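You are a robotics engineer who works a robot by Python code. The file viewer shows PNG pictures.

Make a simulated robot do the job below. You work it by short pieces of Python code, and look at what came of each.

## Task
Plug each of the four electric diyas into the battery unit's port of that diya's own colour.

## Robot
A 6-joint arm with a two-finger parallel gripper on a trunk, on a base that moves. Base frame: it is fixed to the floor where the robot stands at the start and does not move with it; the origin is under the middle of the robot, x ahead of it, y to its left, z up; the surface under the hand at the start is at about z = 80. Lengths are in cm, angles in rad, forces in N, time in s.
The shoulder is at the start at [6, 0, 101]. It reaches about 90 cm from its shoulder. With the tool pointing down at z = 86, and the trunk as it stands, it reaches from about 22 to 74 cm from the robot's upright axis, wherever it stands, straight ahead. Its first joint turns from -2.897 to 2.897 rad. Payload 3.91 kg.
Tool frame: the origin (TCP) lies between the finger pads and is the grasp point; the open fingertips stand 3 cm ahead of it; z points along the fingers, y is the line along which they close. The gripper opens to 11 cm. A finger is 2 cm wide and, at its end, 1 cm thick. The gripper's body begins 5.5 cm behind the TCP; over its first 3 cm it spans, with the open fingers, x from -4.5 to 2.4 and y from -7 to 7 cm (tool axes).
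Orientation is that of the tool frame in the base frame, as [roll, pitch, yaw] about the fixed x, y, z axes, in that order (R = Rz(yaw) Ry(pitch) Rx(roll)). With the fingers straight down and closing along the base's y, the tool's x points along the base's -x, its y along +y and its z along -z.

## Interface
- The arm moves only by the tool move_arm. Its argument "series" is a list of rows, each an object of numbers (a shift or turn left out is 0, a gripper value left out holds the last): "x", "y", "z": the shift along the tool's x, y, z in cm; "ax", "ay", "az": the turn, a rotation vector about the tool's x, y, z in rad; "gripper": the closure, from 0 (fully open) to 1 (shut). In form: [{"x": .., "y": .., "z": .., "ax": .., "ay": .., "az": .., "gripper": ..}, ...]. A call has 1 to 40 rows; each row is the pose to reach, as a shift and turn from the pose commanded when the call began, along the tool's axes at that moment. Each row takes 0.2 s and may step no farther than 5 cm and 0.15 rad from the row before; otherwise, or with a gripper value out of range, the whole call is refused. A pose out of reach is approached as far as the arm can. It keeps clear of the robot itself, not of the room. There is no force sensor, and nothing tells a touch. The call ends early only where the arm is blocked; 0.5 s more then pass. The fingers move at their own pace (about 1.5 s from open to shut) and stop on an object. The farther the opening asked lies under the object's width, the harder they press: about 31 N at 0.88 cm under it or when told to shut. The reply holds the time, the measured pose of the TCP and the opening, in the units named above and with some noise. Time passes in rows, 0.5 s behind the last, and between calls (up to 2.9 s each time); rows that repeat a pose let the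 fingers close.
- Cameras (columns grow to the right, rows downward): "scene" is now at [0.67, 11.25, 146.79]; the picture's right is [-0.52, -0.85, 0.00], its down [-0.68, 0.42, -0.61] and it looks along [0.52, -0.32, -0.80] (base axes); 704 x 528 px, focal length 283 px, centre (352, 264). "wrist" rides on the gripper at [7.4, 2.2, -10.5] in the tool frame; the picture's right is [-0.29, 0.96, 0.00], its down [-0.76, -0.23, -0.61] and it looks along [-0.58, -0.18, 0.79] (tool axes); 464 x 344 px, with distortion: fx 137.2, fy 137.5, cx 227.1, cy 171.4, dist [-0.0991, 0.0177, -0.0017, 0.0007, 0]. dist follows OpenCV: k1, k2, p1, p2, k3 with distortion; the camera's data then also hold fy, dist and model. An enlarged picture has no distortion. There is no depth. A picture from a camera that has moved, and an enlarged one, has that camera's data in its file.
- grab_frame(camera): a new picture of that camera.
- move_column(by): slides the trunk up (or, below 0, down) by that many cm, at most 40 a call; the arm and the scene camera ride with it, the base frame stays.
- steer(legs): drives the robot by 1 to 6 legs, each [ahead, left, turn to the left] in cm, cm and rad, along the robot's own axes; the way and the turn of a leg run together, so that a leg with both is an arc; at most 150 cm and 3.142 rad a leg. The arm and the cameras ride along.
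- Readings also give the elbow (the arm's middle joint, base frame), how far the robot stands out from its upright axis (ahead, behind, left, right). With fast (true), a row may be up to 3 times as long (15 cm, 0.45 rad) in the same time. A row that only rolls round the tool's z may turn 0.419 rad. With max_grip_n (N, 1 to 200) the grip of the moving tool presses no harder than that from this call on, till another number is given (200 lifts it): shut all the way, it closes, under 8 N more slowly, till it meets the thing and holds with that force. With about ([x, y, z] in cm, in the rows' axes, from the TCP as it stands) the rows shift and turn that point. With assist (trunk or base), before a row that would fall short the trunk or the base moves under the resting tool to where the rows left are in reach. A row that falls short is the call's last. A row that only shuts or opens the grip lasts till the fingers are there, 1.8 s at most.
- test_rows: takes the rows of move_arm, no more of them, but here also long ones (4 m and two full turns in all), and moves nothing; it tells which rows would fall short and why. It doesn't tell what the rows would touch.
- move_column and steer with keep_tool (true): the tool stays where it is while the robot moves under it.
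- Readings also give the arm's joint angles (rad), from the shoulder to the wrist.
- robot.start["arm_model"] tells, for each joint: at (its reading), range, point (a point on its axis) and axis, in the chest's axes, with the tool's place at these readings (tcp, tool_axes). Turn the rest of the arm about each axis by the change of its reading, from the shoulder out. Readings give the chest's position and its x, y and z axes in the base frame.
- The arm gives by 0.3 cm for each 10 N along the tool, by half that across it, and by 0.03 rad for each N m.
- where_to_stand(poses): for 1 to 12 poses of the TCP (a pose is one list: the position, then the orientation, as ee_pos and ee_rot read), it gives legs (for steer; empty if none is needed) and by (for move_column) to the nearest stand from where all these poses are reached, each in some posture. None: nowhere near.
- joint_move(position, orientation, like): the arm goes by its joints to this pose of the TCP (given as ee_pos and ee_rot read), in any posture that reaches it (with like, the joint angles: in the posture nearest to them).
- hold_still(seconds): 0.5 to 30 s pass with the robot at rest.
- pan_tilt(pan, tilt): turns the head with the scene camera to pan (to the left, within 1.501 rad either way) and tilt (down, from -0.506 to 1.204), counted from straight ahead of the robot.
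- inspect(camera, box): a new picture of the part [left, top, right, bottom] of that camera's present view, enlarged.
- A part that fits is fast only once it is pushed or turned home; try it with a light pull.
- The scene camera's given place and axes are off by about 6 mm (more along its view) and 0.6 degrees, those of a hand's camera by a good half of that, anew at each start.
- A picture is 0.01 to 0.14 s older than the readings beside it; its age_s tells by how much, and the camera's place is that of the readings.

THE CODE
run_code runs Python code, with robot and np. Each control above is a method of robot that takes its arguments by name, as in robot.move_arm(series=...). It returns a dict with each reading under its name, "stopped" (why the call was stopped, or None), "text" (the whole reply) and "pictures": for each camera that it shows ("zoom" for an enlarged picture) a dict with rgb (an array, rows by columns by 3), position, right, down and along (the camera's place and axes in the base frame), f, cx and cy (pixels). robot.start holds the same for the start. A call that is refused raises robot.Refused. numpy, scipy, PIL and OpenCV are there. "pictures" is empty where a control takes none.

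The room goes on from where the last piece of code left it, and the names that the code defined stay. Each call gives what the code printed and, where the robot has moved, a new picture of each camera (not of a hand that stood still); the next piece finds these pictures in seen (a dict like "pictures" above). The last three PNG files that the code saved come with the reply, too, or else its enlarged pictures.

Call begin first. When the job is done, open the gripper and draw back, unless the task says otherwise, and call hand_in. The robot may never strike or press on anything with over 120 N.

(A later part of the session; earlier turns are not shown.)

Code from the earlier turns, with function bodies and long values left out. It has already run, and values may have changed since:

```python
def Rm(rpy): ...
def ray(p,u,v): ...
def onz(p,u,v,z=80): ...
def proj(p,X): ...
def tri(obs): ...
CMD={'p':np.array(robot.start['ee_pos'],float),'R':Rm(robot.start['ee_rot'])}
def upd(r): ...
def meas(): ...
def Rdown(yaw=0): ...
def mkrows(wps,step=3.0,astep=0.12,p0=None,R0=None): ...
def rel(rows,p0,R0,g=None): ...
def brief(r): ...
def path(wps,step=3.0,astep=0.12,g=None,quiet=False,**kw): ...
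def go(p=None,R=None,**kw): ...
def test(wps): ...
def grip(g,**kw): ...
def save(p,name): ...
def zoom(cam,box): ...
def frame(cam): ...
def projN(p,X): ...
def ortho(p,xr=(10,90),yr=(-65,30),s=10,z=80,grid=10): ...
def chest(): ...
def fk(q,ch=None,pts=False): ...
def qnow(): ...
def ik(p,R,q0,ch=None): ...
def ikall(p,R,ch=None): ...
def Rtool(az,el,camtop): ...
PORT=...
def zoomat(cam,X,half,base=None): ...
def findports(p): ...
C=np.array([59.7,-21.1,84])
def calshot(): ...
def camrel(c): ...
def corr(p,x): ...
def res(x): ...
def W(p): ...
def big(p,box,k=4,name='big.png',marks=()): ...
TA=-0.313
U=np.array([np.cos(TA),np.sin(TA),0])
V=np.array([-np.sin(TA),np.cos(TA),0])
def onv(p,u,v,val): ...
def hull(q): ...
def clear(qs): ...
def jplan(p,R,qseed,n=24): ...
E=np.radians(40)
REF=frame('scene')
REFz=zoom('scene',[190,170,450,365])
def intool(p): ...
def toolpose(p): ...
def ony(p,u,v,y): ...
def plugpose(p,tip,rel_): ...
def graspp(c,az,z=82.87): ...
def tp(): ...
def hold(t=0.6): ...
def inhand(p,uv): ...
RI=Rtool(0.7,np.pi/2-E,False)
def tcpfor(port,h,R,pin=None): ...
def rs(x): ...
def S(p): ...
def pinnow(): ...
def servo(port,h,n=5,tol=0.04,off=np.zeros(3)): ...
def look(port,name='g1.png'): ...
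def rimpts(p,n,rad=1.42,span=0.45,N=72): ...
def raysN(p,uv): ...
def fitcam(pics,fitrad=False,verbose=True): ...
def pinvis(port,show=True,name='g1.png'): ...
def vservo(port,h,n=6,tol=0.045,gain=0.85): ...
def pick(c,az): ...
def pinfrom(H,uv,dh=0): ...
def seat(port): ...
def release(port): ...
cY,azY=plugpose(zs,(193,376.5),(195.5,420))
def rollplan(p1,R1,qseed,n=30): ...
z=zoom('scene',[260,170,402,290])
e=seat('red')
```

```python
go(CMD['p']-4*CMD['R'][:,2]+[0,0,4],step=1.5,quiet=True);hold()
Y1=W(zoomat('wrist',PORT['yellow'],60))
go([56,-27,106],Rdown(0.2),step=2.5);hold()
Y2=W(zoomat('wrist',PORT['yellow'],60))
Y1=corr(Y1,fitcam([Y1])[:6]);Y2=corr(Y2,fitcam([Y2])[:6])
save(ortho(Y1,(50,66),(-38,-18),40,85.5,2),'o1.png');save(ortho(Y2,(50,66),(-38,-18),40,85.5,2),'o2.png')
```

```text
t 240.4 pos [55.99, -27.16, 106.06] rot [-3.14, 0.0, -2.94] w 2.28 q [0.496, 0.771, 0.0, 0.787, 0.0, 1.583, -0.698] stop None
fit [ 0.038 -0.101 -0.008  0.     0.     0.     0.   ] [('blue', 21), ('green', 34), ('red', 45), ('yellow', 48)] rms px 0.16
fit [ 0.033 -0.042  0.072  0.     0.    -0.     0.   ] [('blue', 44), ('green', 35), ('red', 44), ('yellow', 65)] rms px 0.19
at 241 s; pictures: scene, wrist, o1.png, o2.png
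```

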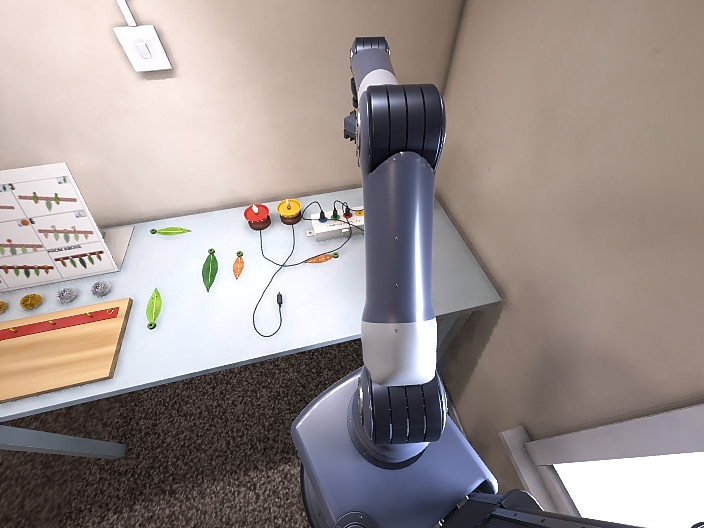

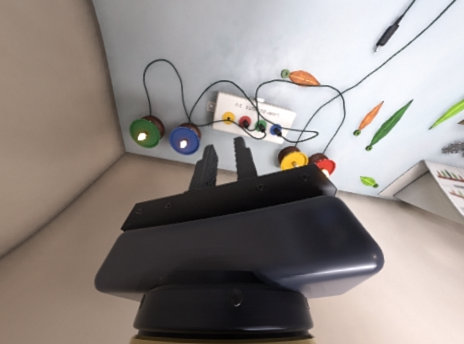

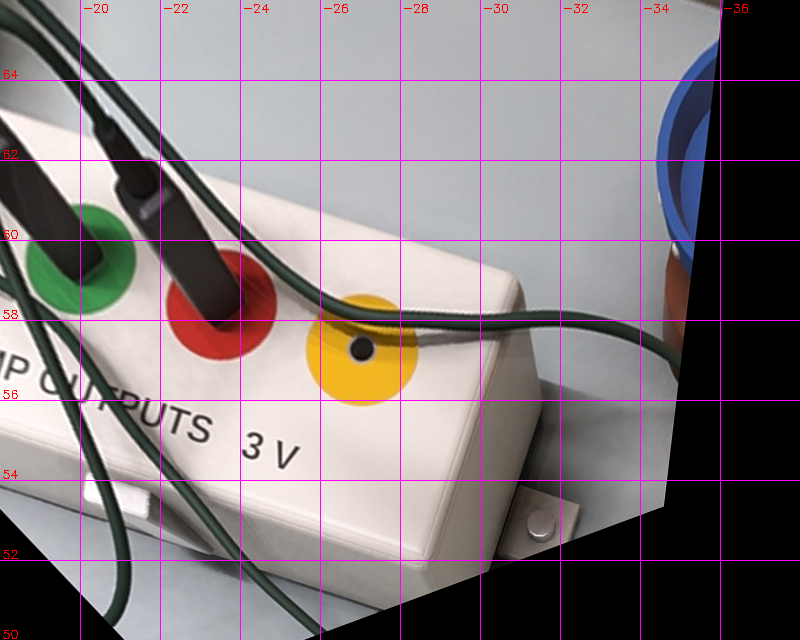

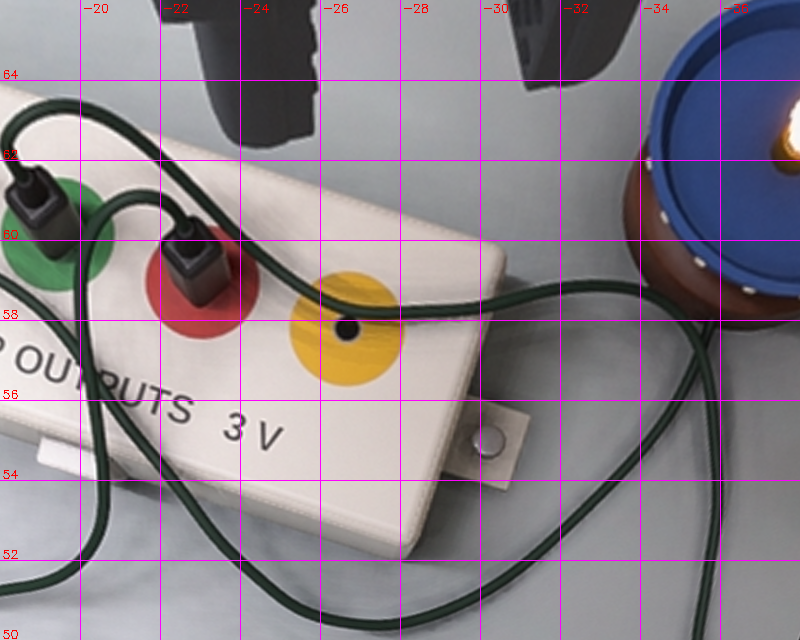

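```python
RP=Rdown(TA-np.pi/2)
P0=PORT['yellow']-2.3*U-1.0*V
go([P0[0],P0[1],100],RP,step=2.5,g=0.98)
go([P0[0],P0[1]+0.15,90],step=1.2);hold()
Y3=W(zoomat('wrist',PORT['yellow'],70));Y3=corr(Y3,fitcam([Y3])[:6]);print(toolpose(Y3)[0],P0)
```

```text
t 245.0 pos [55.64, -26.87, 99.98] rot [3.141, -0.001, 1.258] w 0.17 q [0.497, 0.785, 0.0, 0.942, 0.002, 1.414, 1.386] stop None
t 247.7 pos [55.68, -26.97, 90.22] rot [-3.141, 0.0, 1.262] w 0.17 q [0.497, 0.888, 0.0, 1.07, 0.002, 1.183, 1.382] stop None
fit [-0.071 -0.03  -0.046  0.    -0.    -0.     0.   ] [('red', 46), ('yellow', 66)] rms px 0.44
[ 55.649 -26.863  90.316] [ 55.577 -26.891  84.613]
at 248 s; pictures: scene, wrist, 451_zoom.png
```

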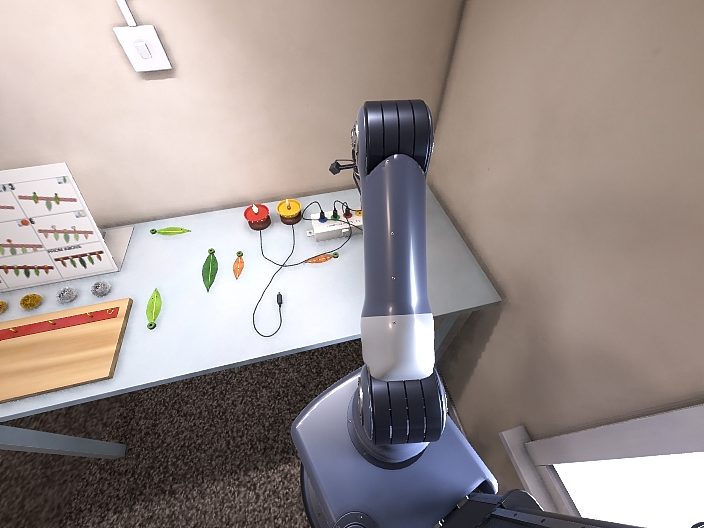

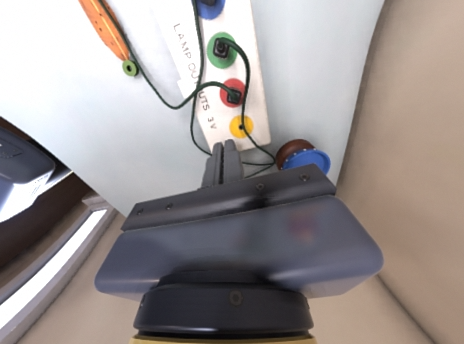

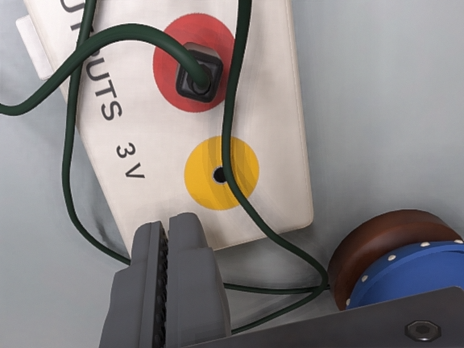

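```python
go(CMD['p']+[0,0,-2.35],step=0.6);hold();print(tp()[0])
go(CMD['p']+5.2*U,step=0.5);hold(1);print(tp()[0])
Y4=zoom('wrist',[130,40,350,203])
```

```text
t 249.4 pos [55.76, -26.93, 87.64] rot [-3.141, 0.0, 1.262] w 0.17 q [0.497, 0.923, 0.0, 1.086, 0.002, 1.133, 1.382] stop None
[ 55.741 -27.084  87.938]
t 252.5 pos [60.54, -28.43, 87.57] rot [-3.139, -0.001, 1.262] w 0.17 q [0.48, 1.063, 0.0, 0.819, 0.002, 1.26, 1.4] stop None
[ 60.615 -28.611  87.558]
at 254 s; pictures: scene, wrist, 459_zoom.png
```

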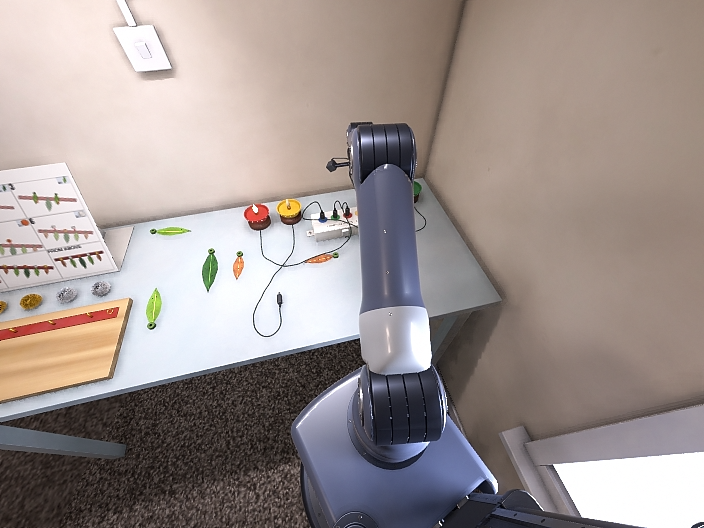

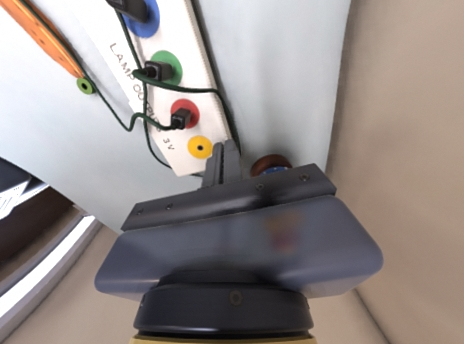

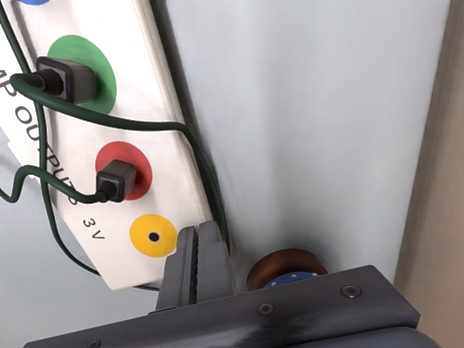

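```python
go(CMD['p']+[0,0,4],step=1.0,quiet=True)
go([56,-27,106],step=2.0,quiet=True)
go([54,-27,106],Rdown(0.0),step=2.5,g=0.7);hold()
Y2=W(zoomat('wrist',PORT['yellow'],100))
```

```text
t 260.2 pos [54.1, -27.03, 106.09] rot [-3.138, 0.001, -3.138] w 3.26 q [0.513, 0.71, 0.0, 0.888, -0.002, 1.541, -0.517] stop None
at 261 s; pictures: scene, wrist, 466_zoom.png
```

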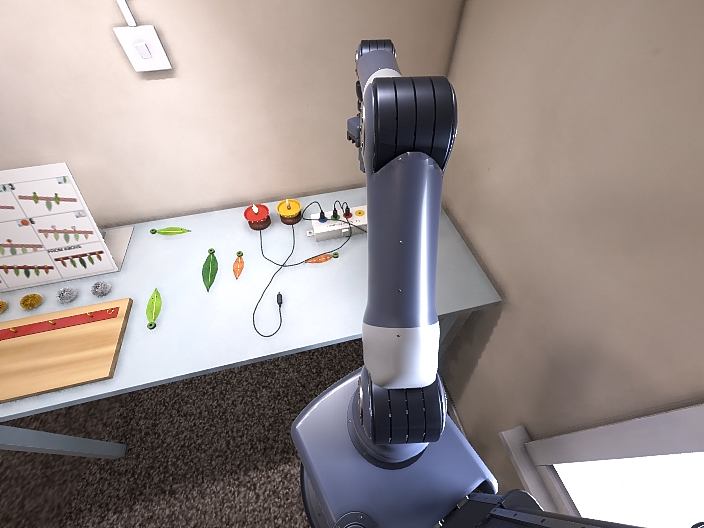

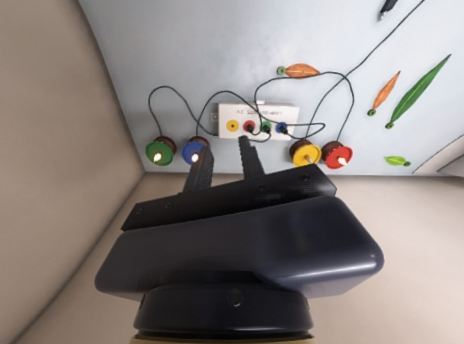

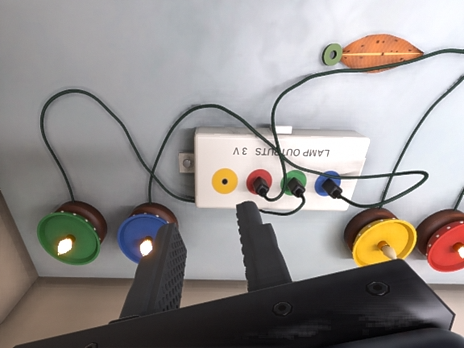

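```python
c,az=cY,azY
gp,gR=graspp(c,az)
go([46,-8,106],step=2.5,quiet=True)
out=rollplan(gp+[0,0,12],gR,[-0.546,0.3,2.2,-1.6,0.64,-0.85])
r=path(out,step=3,astep=0.13)
r=go(gp+[-0.8,0.35,4],step=1.5);hold()
Bz=W(zoomat('wrist',c,39))
big(Bz,(120,40,340,310),3,'g1.png',[proj(Bz,c+t*np.array([np.cos(az),np.sin(az),0])) for t in(-2.35,0,2.35)]);
```

```text
err 0.0 q [-0.543  0.3    2.194 -1.563  0.64  -0.906] {'right': np.float64(34.3), 'back': np.float64(26.8), 'z': np.float64(92.9)}
max err 3.1982002749274577e-12 max dq [0.038 0.002 0.029 0.065 0.041 0.035] {'right': np.float64(34.3), 'back': np.float64(26.9), 'z': np.float64(92.9)}
[[ 0.197  0.32   1.463 -0.     1.359 -0.197]
 [ 0.046  0.312  1.531 -0.206  1.306 -0.247]
 [-0.101  0.31   1.617 -0.405  1.246 -0.314]
 [-0.237  0.31   1.718 -0.599  1.174 -0.394]
 [-0.357  0.31   1.83  -0.791  1.087 -0.487]
 [-0.454  0.309  1.947 -0.989  0.985 -0.591]
 [-0.52   0.306  2.059 -1.2    0.863 -0.707]
 [-0.547  0.302  2.156 -1.435  0.72  -0.836]] [-0.543  0.3    2.194 -1.563  0.64  -0.906]
t 270.2 pos [42.65, 7.76, 94.88] rot [3.14, -0.872, -0.35] w 3.26 q [-0.539, 0.295, 0.0, 2.199, -1.566, 0.637, -0.908] stop None
t 271.7 pos [41.86, 8.15, 86.88] rot [-3.14, -0.872, -0.353] w 3.26 q [-0.569, 0.588, 0.0, 2.248, -1.958, 0.717, -0.37] stop None
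at 272 s; pictures: scene, wrist, g1.png
```

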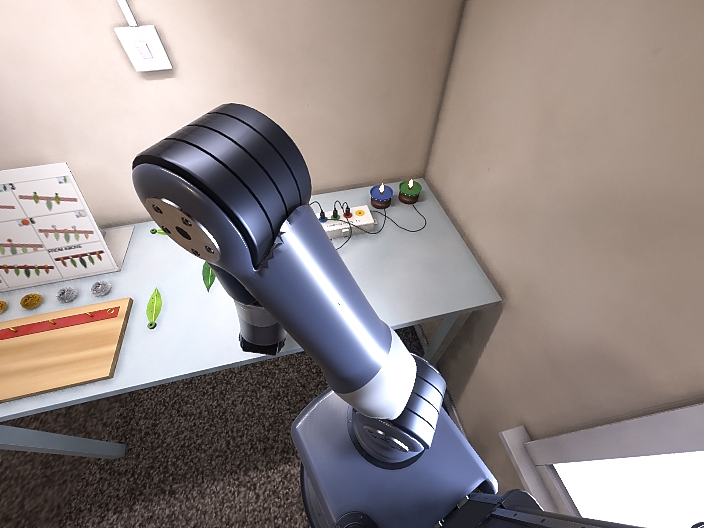

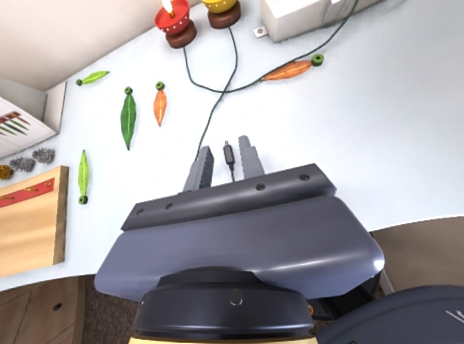

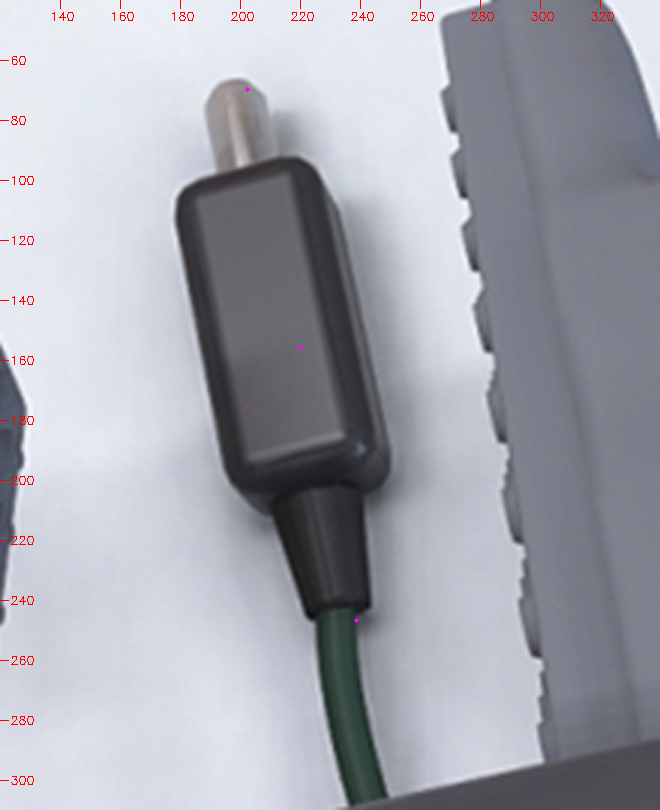

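```python
c,az=plugpose(Bz,(198,66.5),(232.5,244))
HY=pick(c,az)
```

```text
centre [44.803  7.255 80.6  ] az -0.361 len 4.72
corr [0.075 0.167 0.086]
[42.899  7.84  82.972] [42.94  8.07 82.99] [42.932  7.961 82.87 ]
t 276.0 pos [42.93, 8.05, 82.95] rot [3.137, -0.874, -0.358] w 1.67 q [-0.545, 0.749, 0.0, 2.203, -2.087, 0.766, -0.216] stop None
t 276.6 pos [42.92, 8.04, 83.0] rot [3.137, -0.874, -0.356] w 1.18 q [-0.545, 0.747, 0.0, 2.204, -2.086, 0.766, -0.22] stop None
at 277 s; pictures: scene, wrist, g1.png
```

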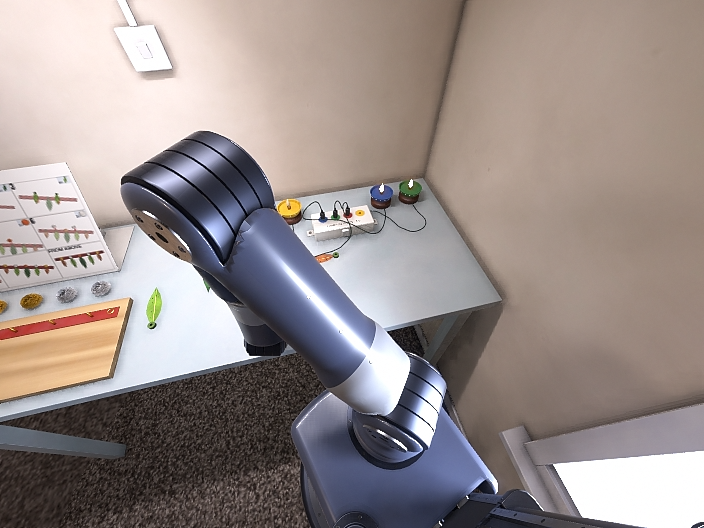

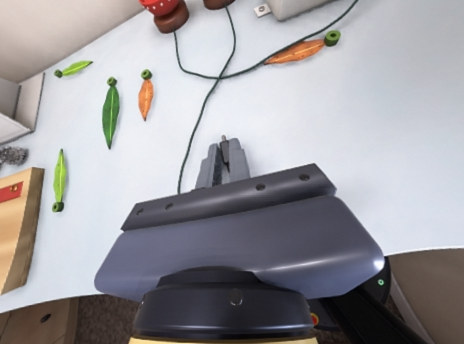

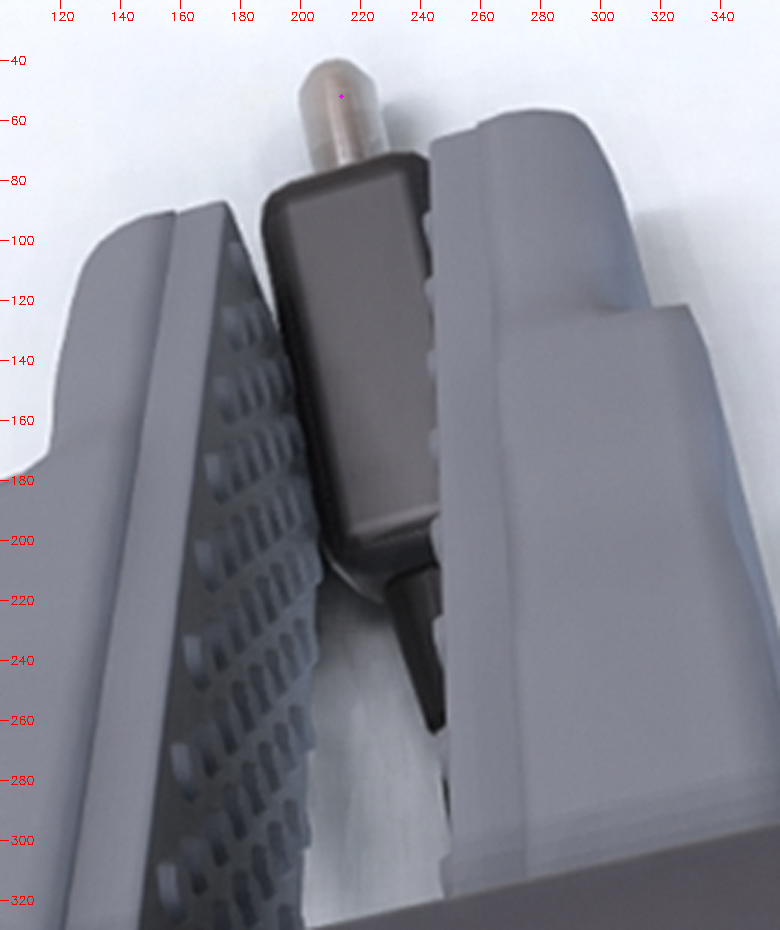

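```python
PIN=pinfrom(HY,(212.8,52.3),-0.02)
go(CMD['p']+[0,0,3],step=1.0,quiet=True)
go([43,8,96],step=2.0)
RI2=Rtool(0.55,np.pi/2-E,False)
out=rollplan([46,0,109],RI2,[0.4,0.1,1.8,0.85,0.9,-1.6])
r=path(out,step=3,astep=0.13);hold(1)
z=zoom('scene',[190,140,420,345])
```

```text
PIN [ 0.797 -0.042  4.537] mid plane [0.912 0.    4.253]
t 280.0 pos [42.92, 7.83, 96.0] rot [3.137, -0.872, -0.357] w 1.18 q [-0.545, 0.264, 0.0, 2.18, -1.485, 0.649, -0.993] stop None
err 0.0 q [ 0.24   0.039  1.831  0.652  0.852 -1.124] {'right': np.float64(33.4), 'back': np.float64(30.0), 'z': np.float64(92.2)}
max err 5.885953435689757e-14 max dq [0.035 0.011 0.03  0.108 0.027 0.031] {'right': np.float64(33.4), 'back': np.float64(30.0), 'z': np.float64(94.1)}
[[-0.54   0.269  2.176 -1.492  0.646 -0.987]
 [-0.515  0.245  2.056 -1.107  0.753 -1.065]
 [-0.447  0.225  1.941 -0.812  0.852 -1.076]
 [-0.349  0.203  1.844 -0.561  0.925 -1.055]
 [-0.231  0.176  1.775 -0.324  0.965 -1.023]
 [-0.1    0.141  1.743 -0.082  0.967 -1.   ]
 [ 0.039  0.1    1.75   0.181  0.935 -1.006]
 [ 0.175  0.058  1.796  0.482  0.881 -1.066]] [ 0.24   0.039  1.831  0.652  0.852 -1.124]
t 286.4 pos [45.98, -0.01, 109.13] rot [3.141, 0.697, -2.595] w 1.18 q [0.239, 0.037, 0.0, 1.831, 0.649, 0.853, -1.117] stop None
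at 288 s; pictures: scene, wrist, 491_zoom.png
```

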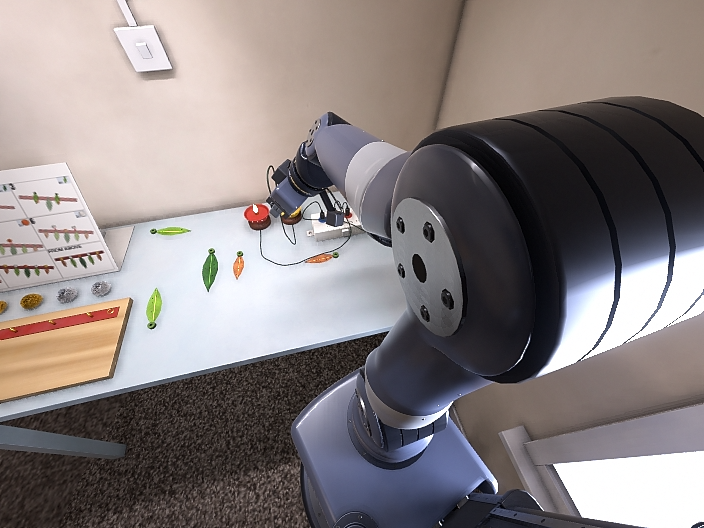

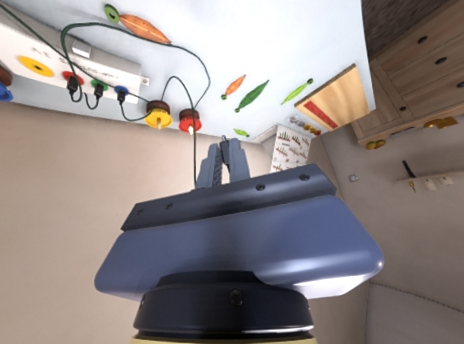

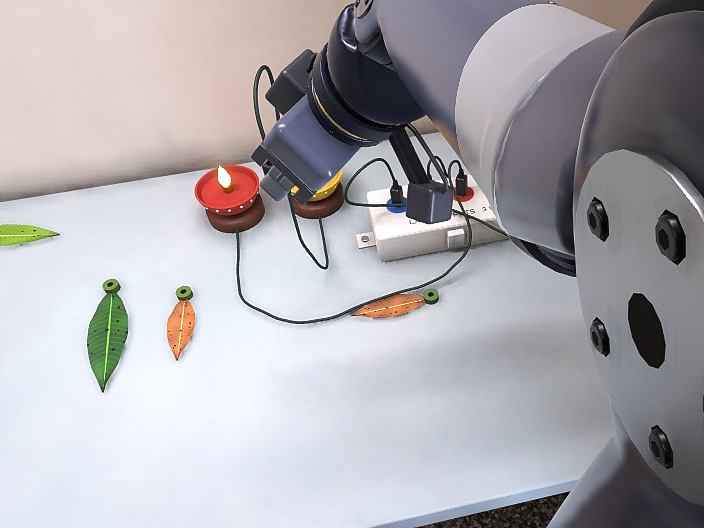

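```python
r=path([([45,-14,110],RI2),([48,-28,106],RI2)],step=1.5);hold(1)
z=zoom('scene',[230,140,430,310])
```

```text
t 292.6 pos [48.05, -28.09, 105.97] rot [3.141, 0.697, -2.595] w 1.18 q [0.846, 0.511, 0.0, 1.346, 0.731, 1.241, -1.625] stop None
at 294 s; pictures: scene, wrist, 495_zoom.png
```

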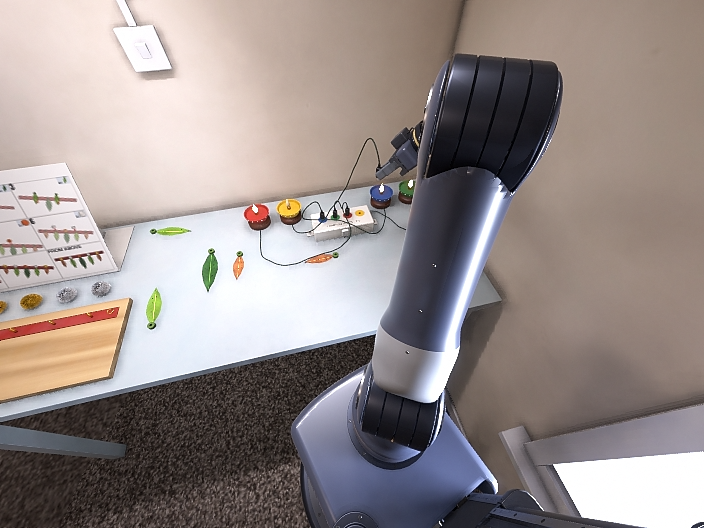

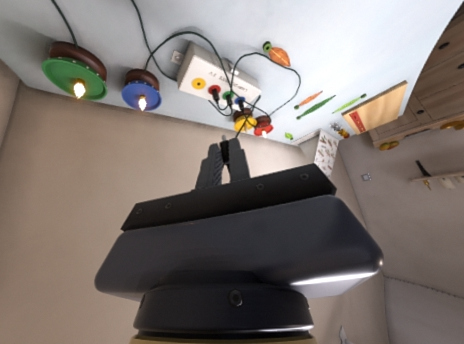

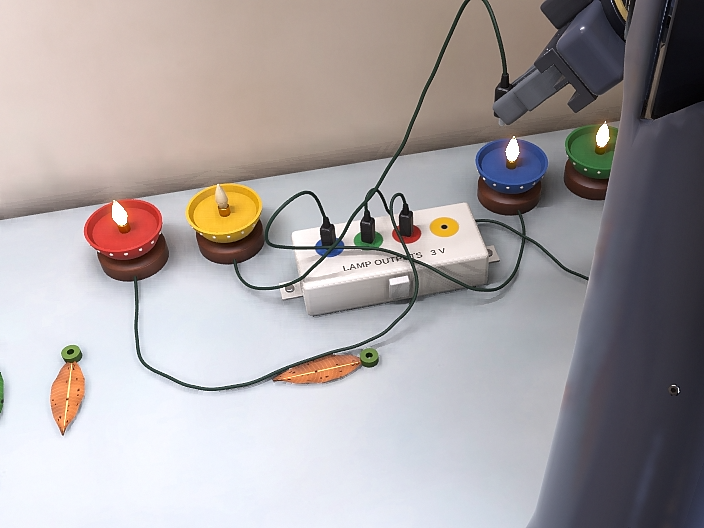

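```python
r=go(tcpfor('yellow',6,RI2)-3*U,RI2,step=1.0);hold(1)
z=zoom('scene',[250,160,420,290])
```

```text
t 296.6 pos [53.11, -26.97, 94.71] rot [3.139, 0.697, -2.595] w 1.18 q [0.756, 0.726, 0.0, 1.377, 0.82, 1.007, -1.749] stop None
at 298 s; pictures: scene, wrist, 499_zoom.png
```

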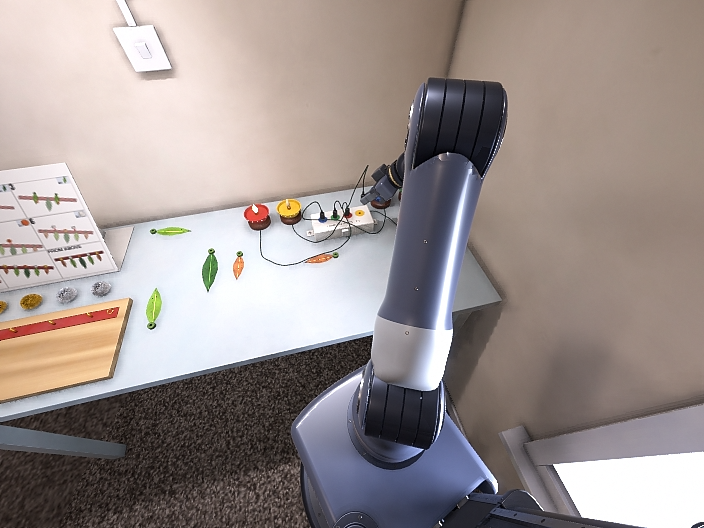

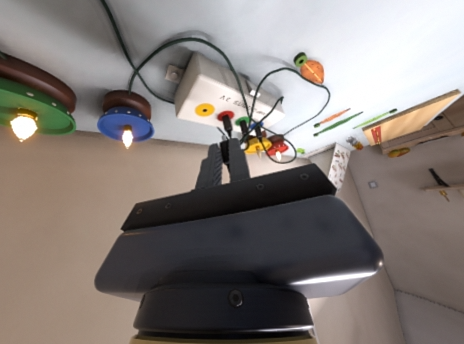

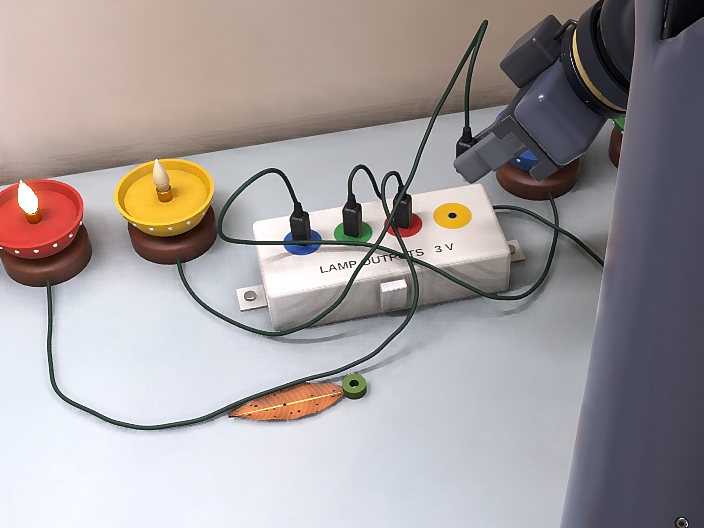

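```python
r=path([(tcpfor('yellow',4,RI2),RI2),(tcpfor('yellow',1.2,RI2)+[0.05,0.15,0],RI2)],step=0.8);hold(1)
e,wz=pinvis('yellow')
z=zoom('scene',[260,160,412,290]);save(z,'z.png')
```

```text
t 299.8 pos [56.32, -27.68, 90.06] rot [3.139, 0.697, -2.595] w 1.18 q [0.726, 0.864, 0.0, 1.293, 0.853, 0.953, -1.777] stop None
fit [-0.044  0.044 -0.003 -0.003  0.001  0.002  0.001] [('green', 25), ('red', 54), ('yellow', 72), ('blue', 27), ('green', 39), ('red', 57), ('yellow', 72)] rms px 0.27
pin end - port [0.056 0.162 1.302] cmd-meas [-0.01  -0.003 -0.102]
at 301 s; pictures: scene, wrist, g1.png, z.png
```

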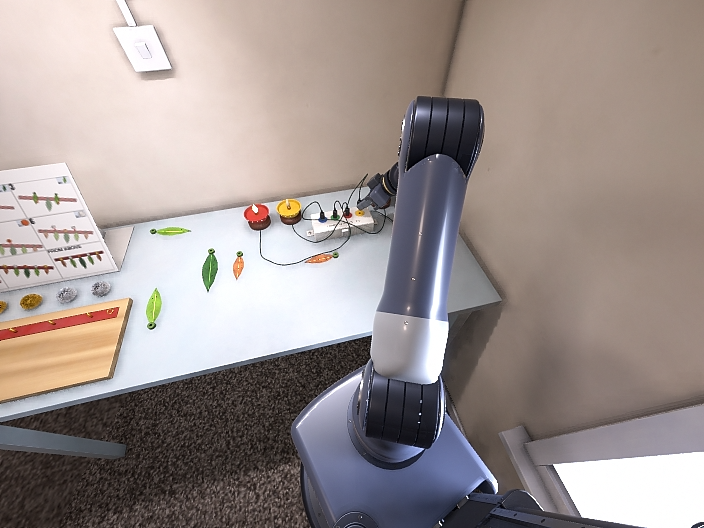

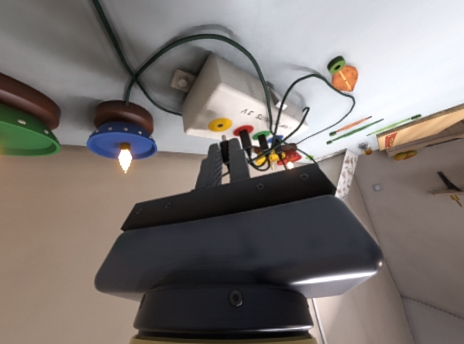

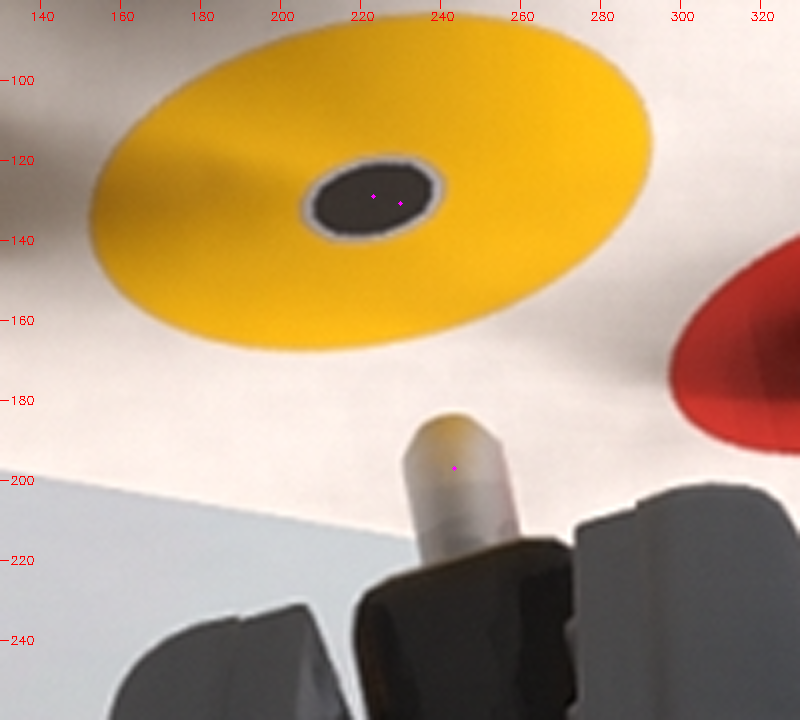

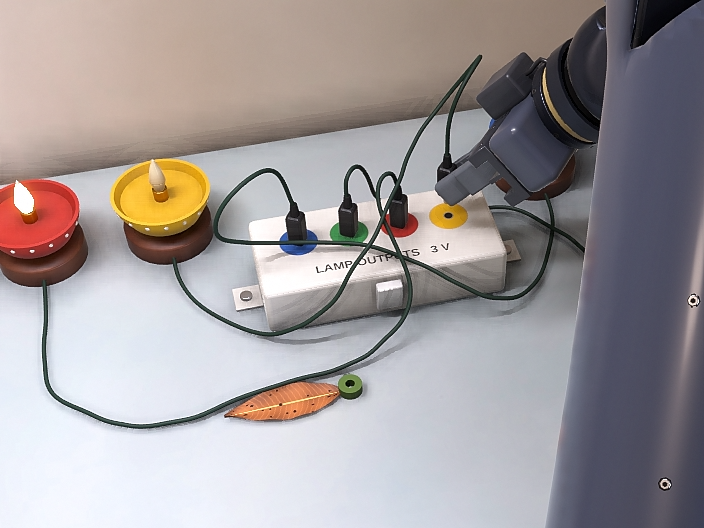

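```python
vservo('yellow',0.25)
go(CMD['p']+[0,0,-0.6],step=0.15,quiet=True);hold(0.6)
e,wz=pinvis('yellow')
```

```text
pin end - port [0.054 0.161 1.303] cmd-meas [-0.009 -0.002 -0.103]
pin end - port [ 0.019 -0.1    0.418] cmd-meas [-0.018  0.13  -0.11 ]
pin end - port [-0.094 -0.034  0.253] cmd-meas [ 0.077  0.145 -0.09 ]
pin end - port [0.023 0.012 0.275] cmd-meas [ 0.037  0.13  -0.115]
fit [ 0.004 -0.01  -0.032 -0.003  0.002  0.001  0.   ] [('green', 25), ('red', 36), ('yellow', 48), ('blue', 32), ('green', 38), ('red', 36), ('yellow', 50)] rms px 0.27
pin end - port [ 0.069  0.019 -0.22 ] cmd-meas [ 0.006  0.123 -0.213]
at 306 s; pictures: scene, wrist, g1.png
```

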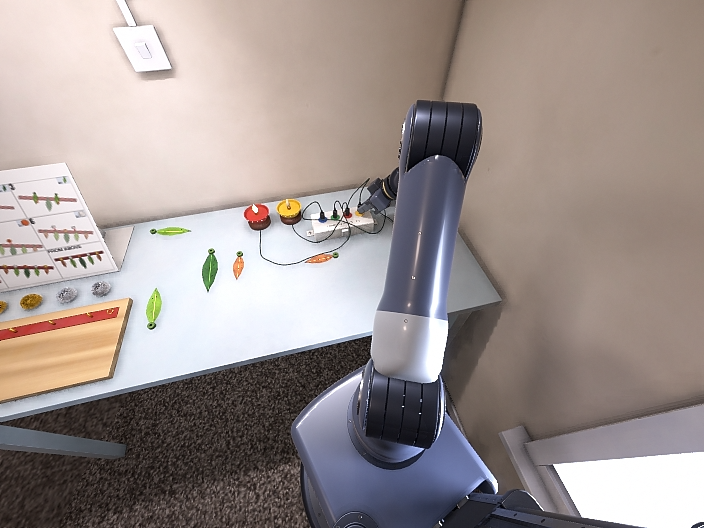

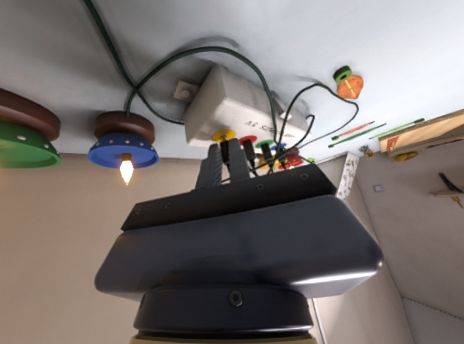

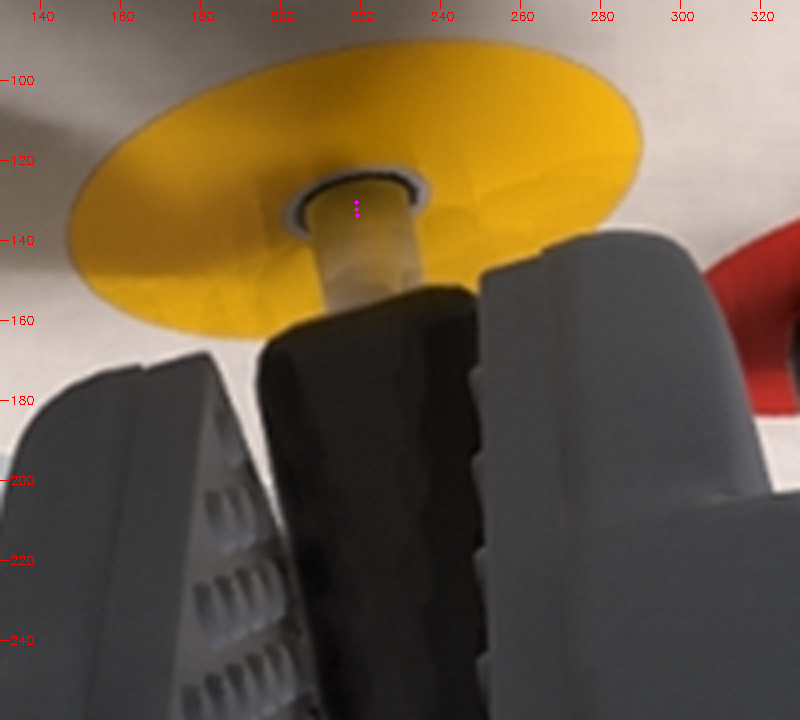

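```python
e=seat('yellow')
if e[2]<-0.85:
    release('yellow');save(zoom('scene',[240,160,412,300]),'z.png')
```

```text
pin end - port [ 0.074  0.023 -0.376] cmd-meas [ 0.01   0.124 -0.35 ]
pin end - port [ 0.07   0.019 -0.527] cmd-meas [ 0.028  0.121 -0.495]
pin end - port [ 0.059  0.011 -0.806] cmd-meas [ 0.042  0.135 -0.512]
pin end - port [ 0.03   0.004 -0.952] cmd-meas [ 0.082  0.135 -0.662]
pin end - port [ 0.021 -0.005 -0.945] cmd-meas [ 0.1    0.151 -0.963]
pin end - port [ 0.034  0.011 -0.954] cmd-meas [0.032 0.101 0.042]
fit [ 0.204  0.122  0.014 -0.003  0.002  0.001  0.   ] [('green', 26), ('red', 35), ('yellow', 7), ('blue', 30), ('green', 38), ('red', 35), ('yellow', 6)] rms px 0.22
pin end - port [ 0.018  0.004 -0.946] cmd-meas [ 0.069  0.115 -0.254]
t 316.8 pos [56.0, -27.66, 87.73] rot [-3.14, 0.7, -2.594] w 2.31 q [0.73, 0.902, 0.0, 1.309, 0.887, 0.916, -1.834] stop None
t 319.0 pos [53.97, -29.08, 90.84] rot [-3.14, 0.7, -2.594] w 2.31 q [0.775, 0.834, 0.0, 1.325, 0.848, 0.979, -1.815] stop None
at 320 s; pictures: scene, wrist, g1.png, rel.png, z.png
```

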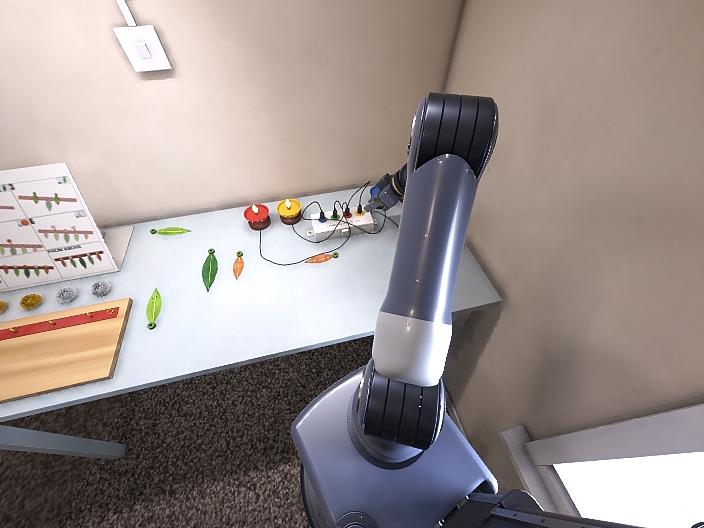

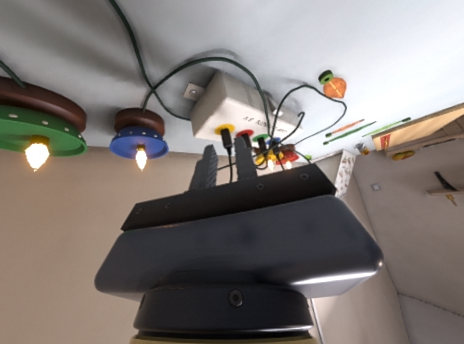

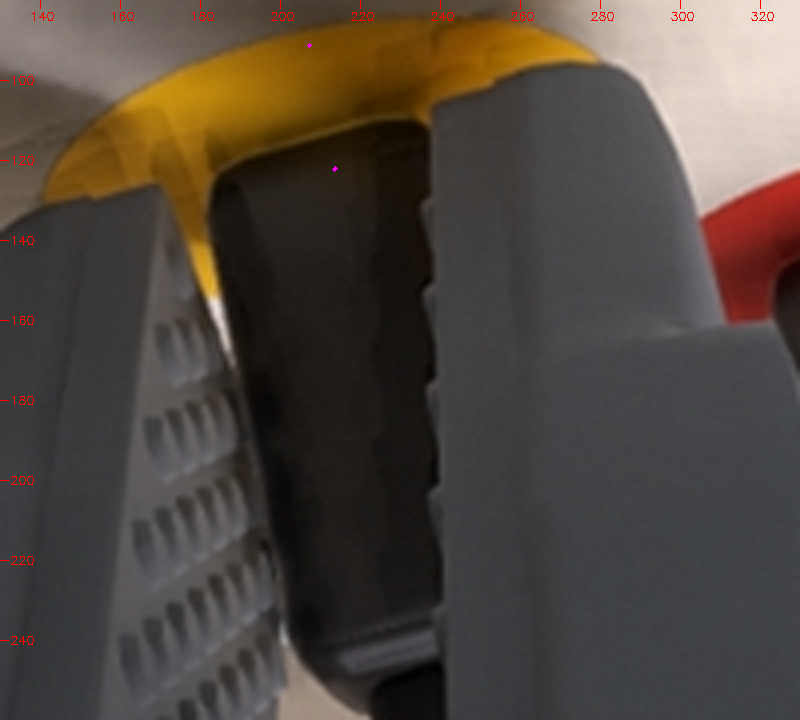

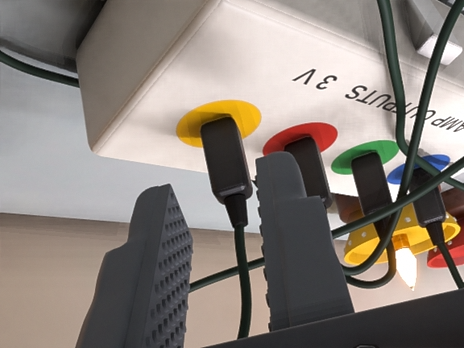

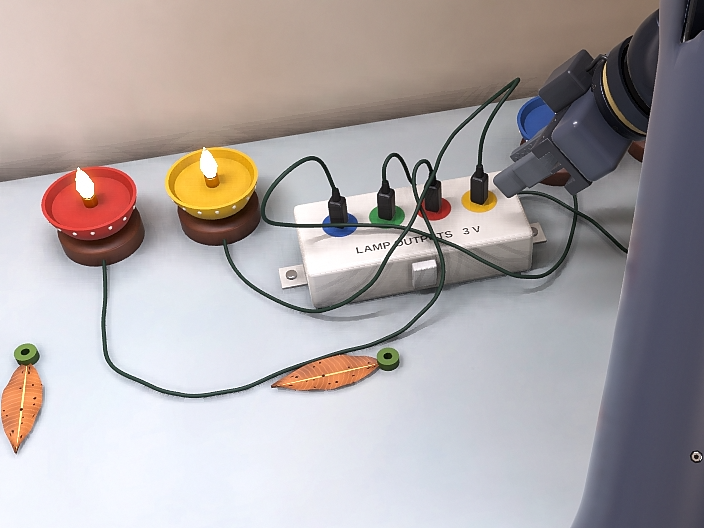

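```python
go(CMD['p']-5*CMD['R'][:,2]+[0,0,1],step=1.2,quiet=True)
go([42,-27,102],step=2.0,quiet=True)
grip(0.0)
save(zoomat('wrist',C+[0,0,2],62),'rel.png')
p1=np.array([30,-27,104.]);R1=Rdown(-0.313)
print(clear([ik(p1,R1,qnow())[0]]))
go(p1,R1,step=2.0);hold(5)
FIN=frame('scene');FINz=zoom('scene',[190,170,450,365])
save(FINz,'fin.png')
save(np.uint8(0.5*FIN['rgb'].astype(float)+0.5*REF['rgb']),'blend.png')
```

```text
t 324.0 pos [41.95, -27.1, 102.0] rot [-3.141, 0.699, -2.587] w 11.0 q [0.941, 0.449, 0.0, 1.574, 0.764, 1.182, -1.822] stop None
{'right': np.float64(13.0), 'back': np.float64(37.1), 'z': np.float64(101.0)}
t 327.1 pos [29.86, -27.17, 103.94] rot [-3.141, 0.003, 2.828] w 11.0 q [0.848, 0.215, 0.0, 1.651, 0.0, 1.271, -0.534] stop None
at 332 s; pictures: scene, wrist, rel.png, fin.png, blend.png
```

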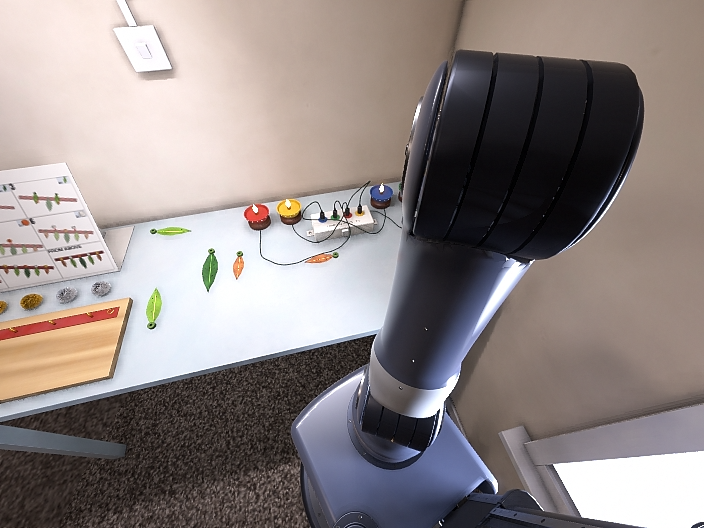

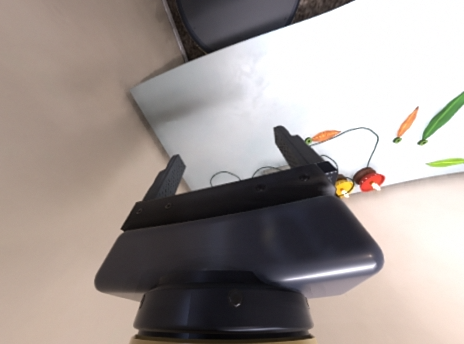

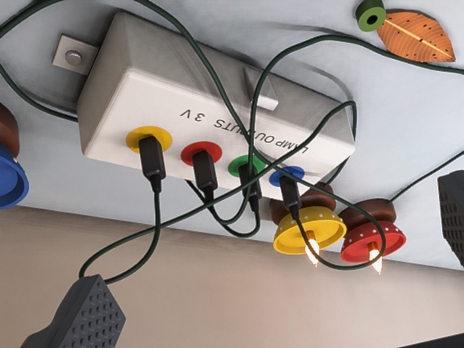

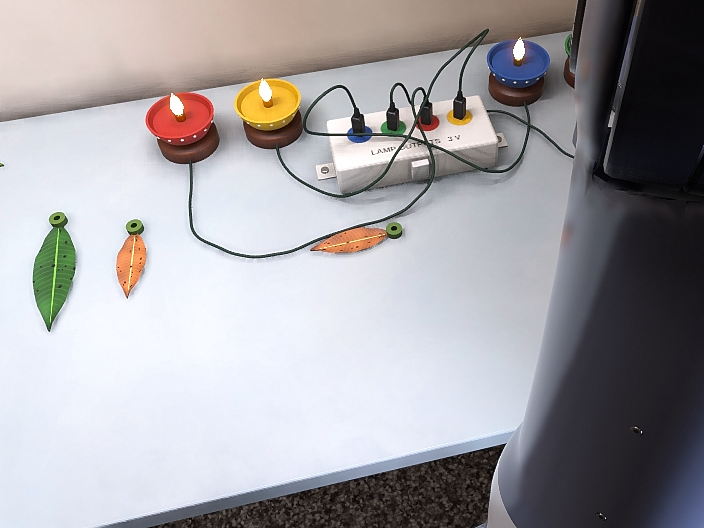

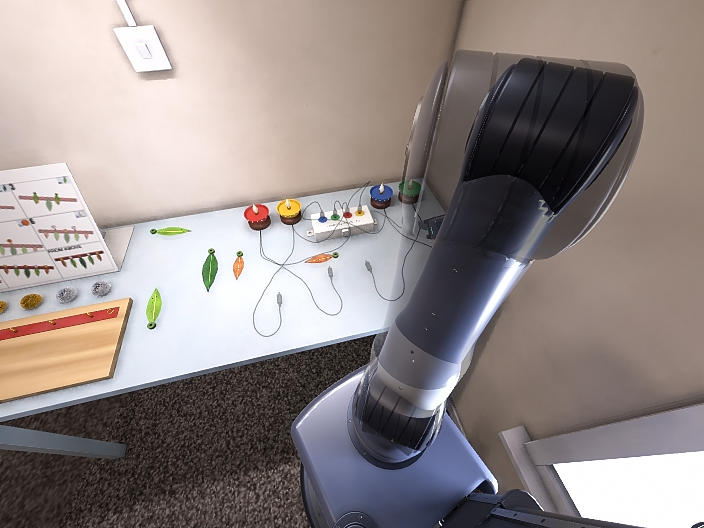

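```python
go([42,-16,110],Rtool(-0.313,np.radians(62),False),step=2.5);hold(2)
b=W(frame('wrist'))
F1=W(zoomat('wrist',C,115,b))
save(F1,'f1.png')
go([40,10,110],Rdown(0),step=3);hold(1)
F2=zoom('scene',[330,165,450,255]);save(F2,'f2.png')
print(proj(REFz,onz(F2,352,264,80)))
```

```text
t 334.6 pos [42.0, -16.1, 110.15] rot [3.14, 0.49, 2.828] w 11.0 q [0.461, 0.012, 0.0, 1.747, 0.091, 0.901, -0.185] stop None
t 338.9 pos [39.89, 9.67, 109.94] rot [-3.138, 0.0, -3.137] w 11.0 q [-0.279, 0.143, 0.0, 1.545, -0.003, 1.454, 0.274] stop None
[540.95  108.265]
at 340 s; pictures: scene, wrist, f1.png, f2.png
```

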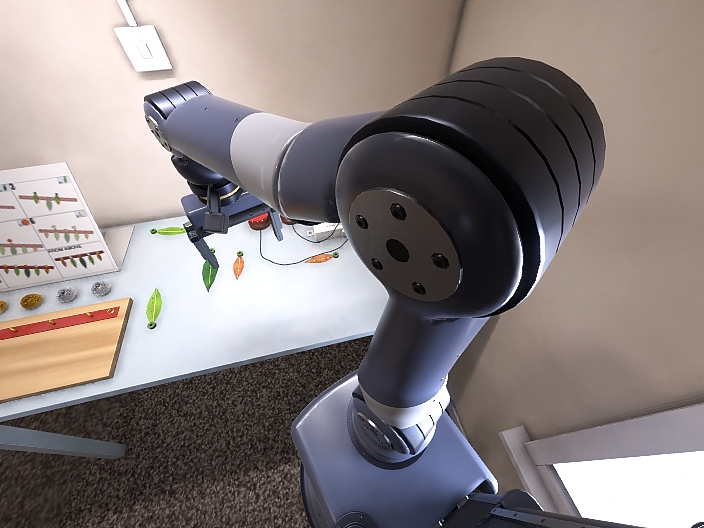

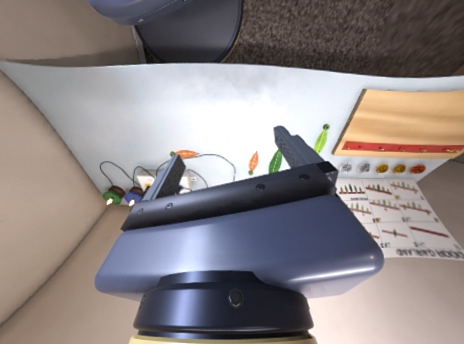

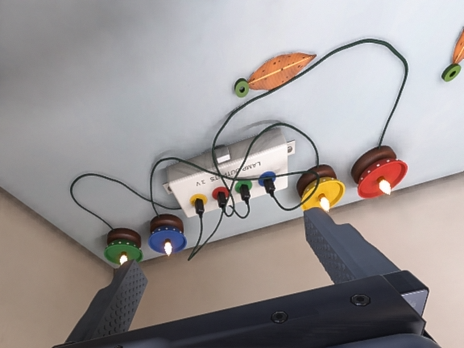

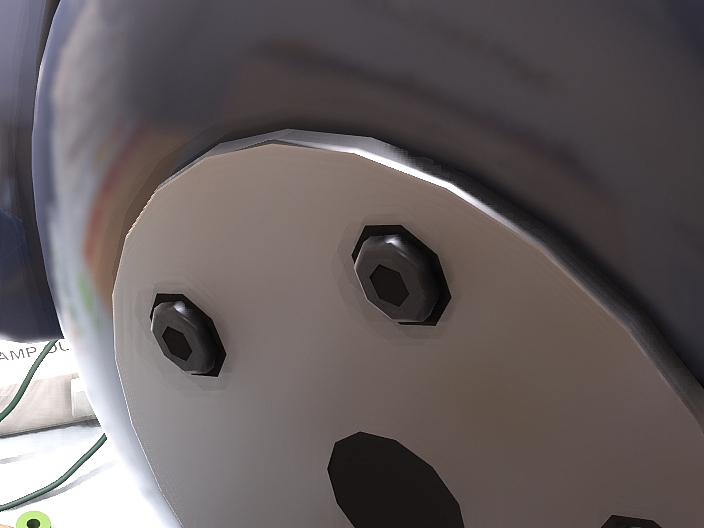

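Request:
hand_in()

```text
Handed in.
```

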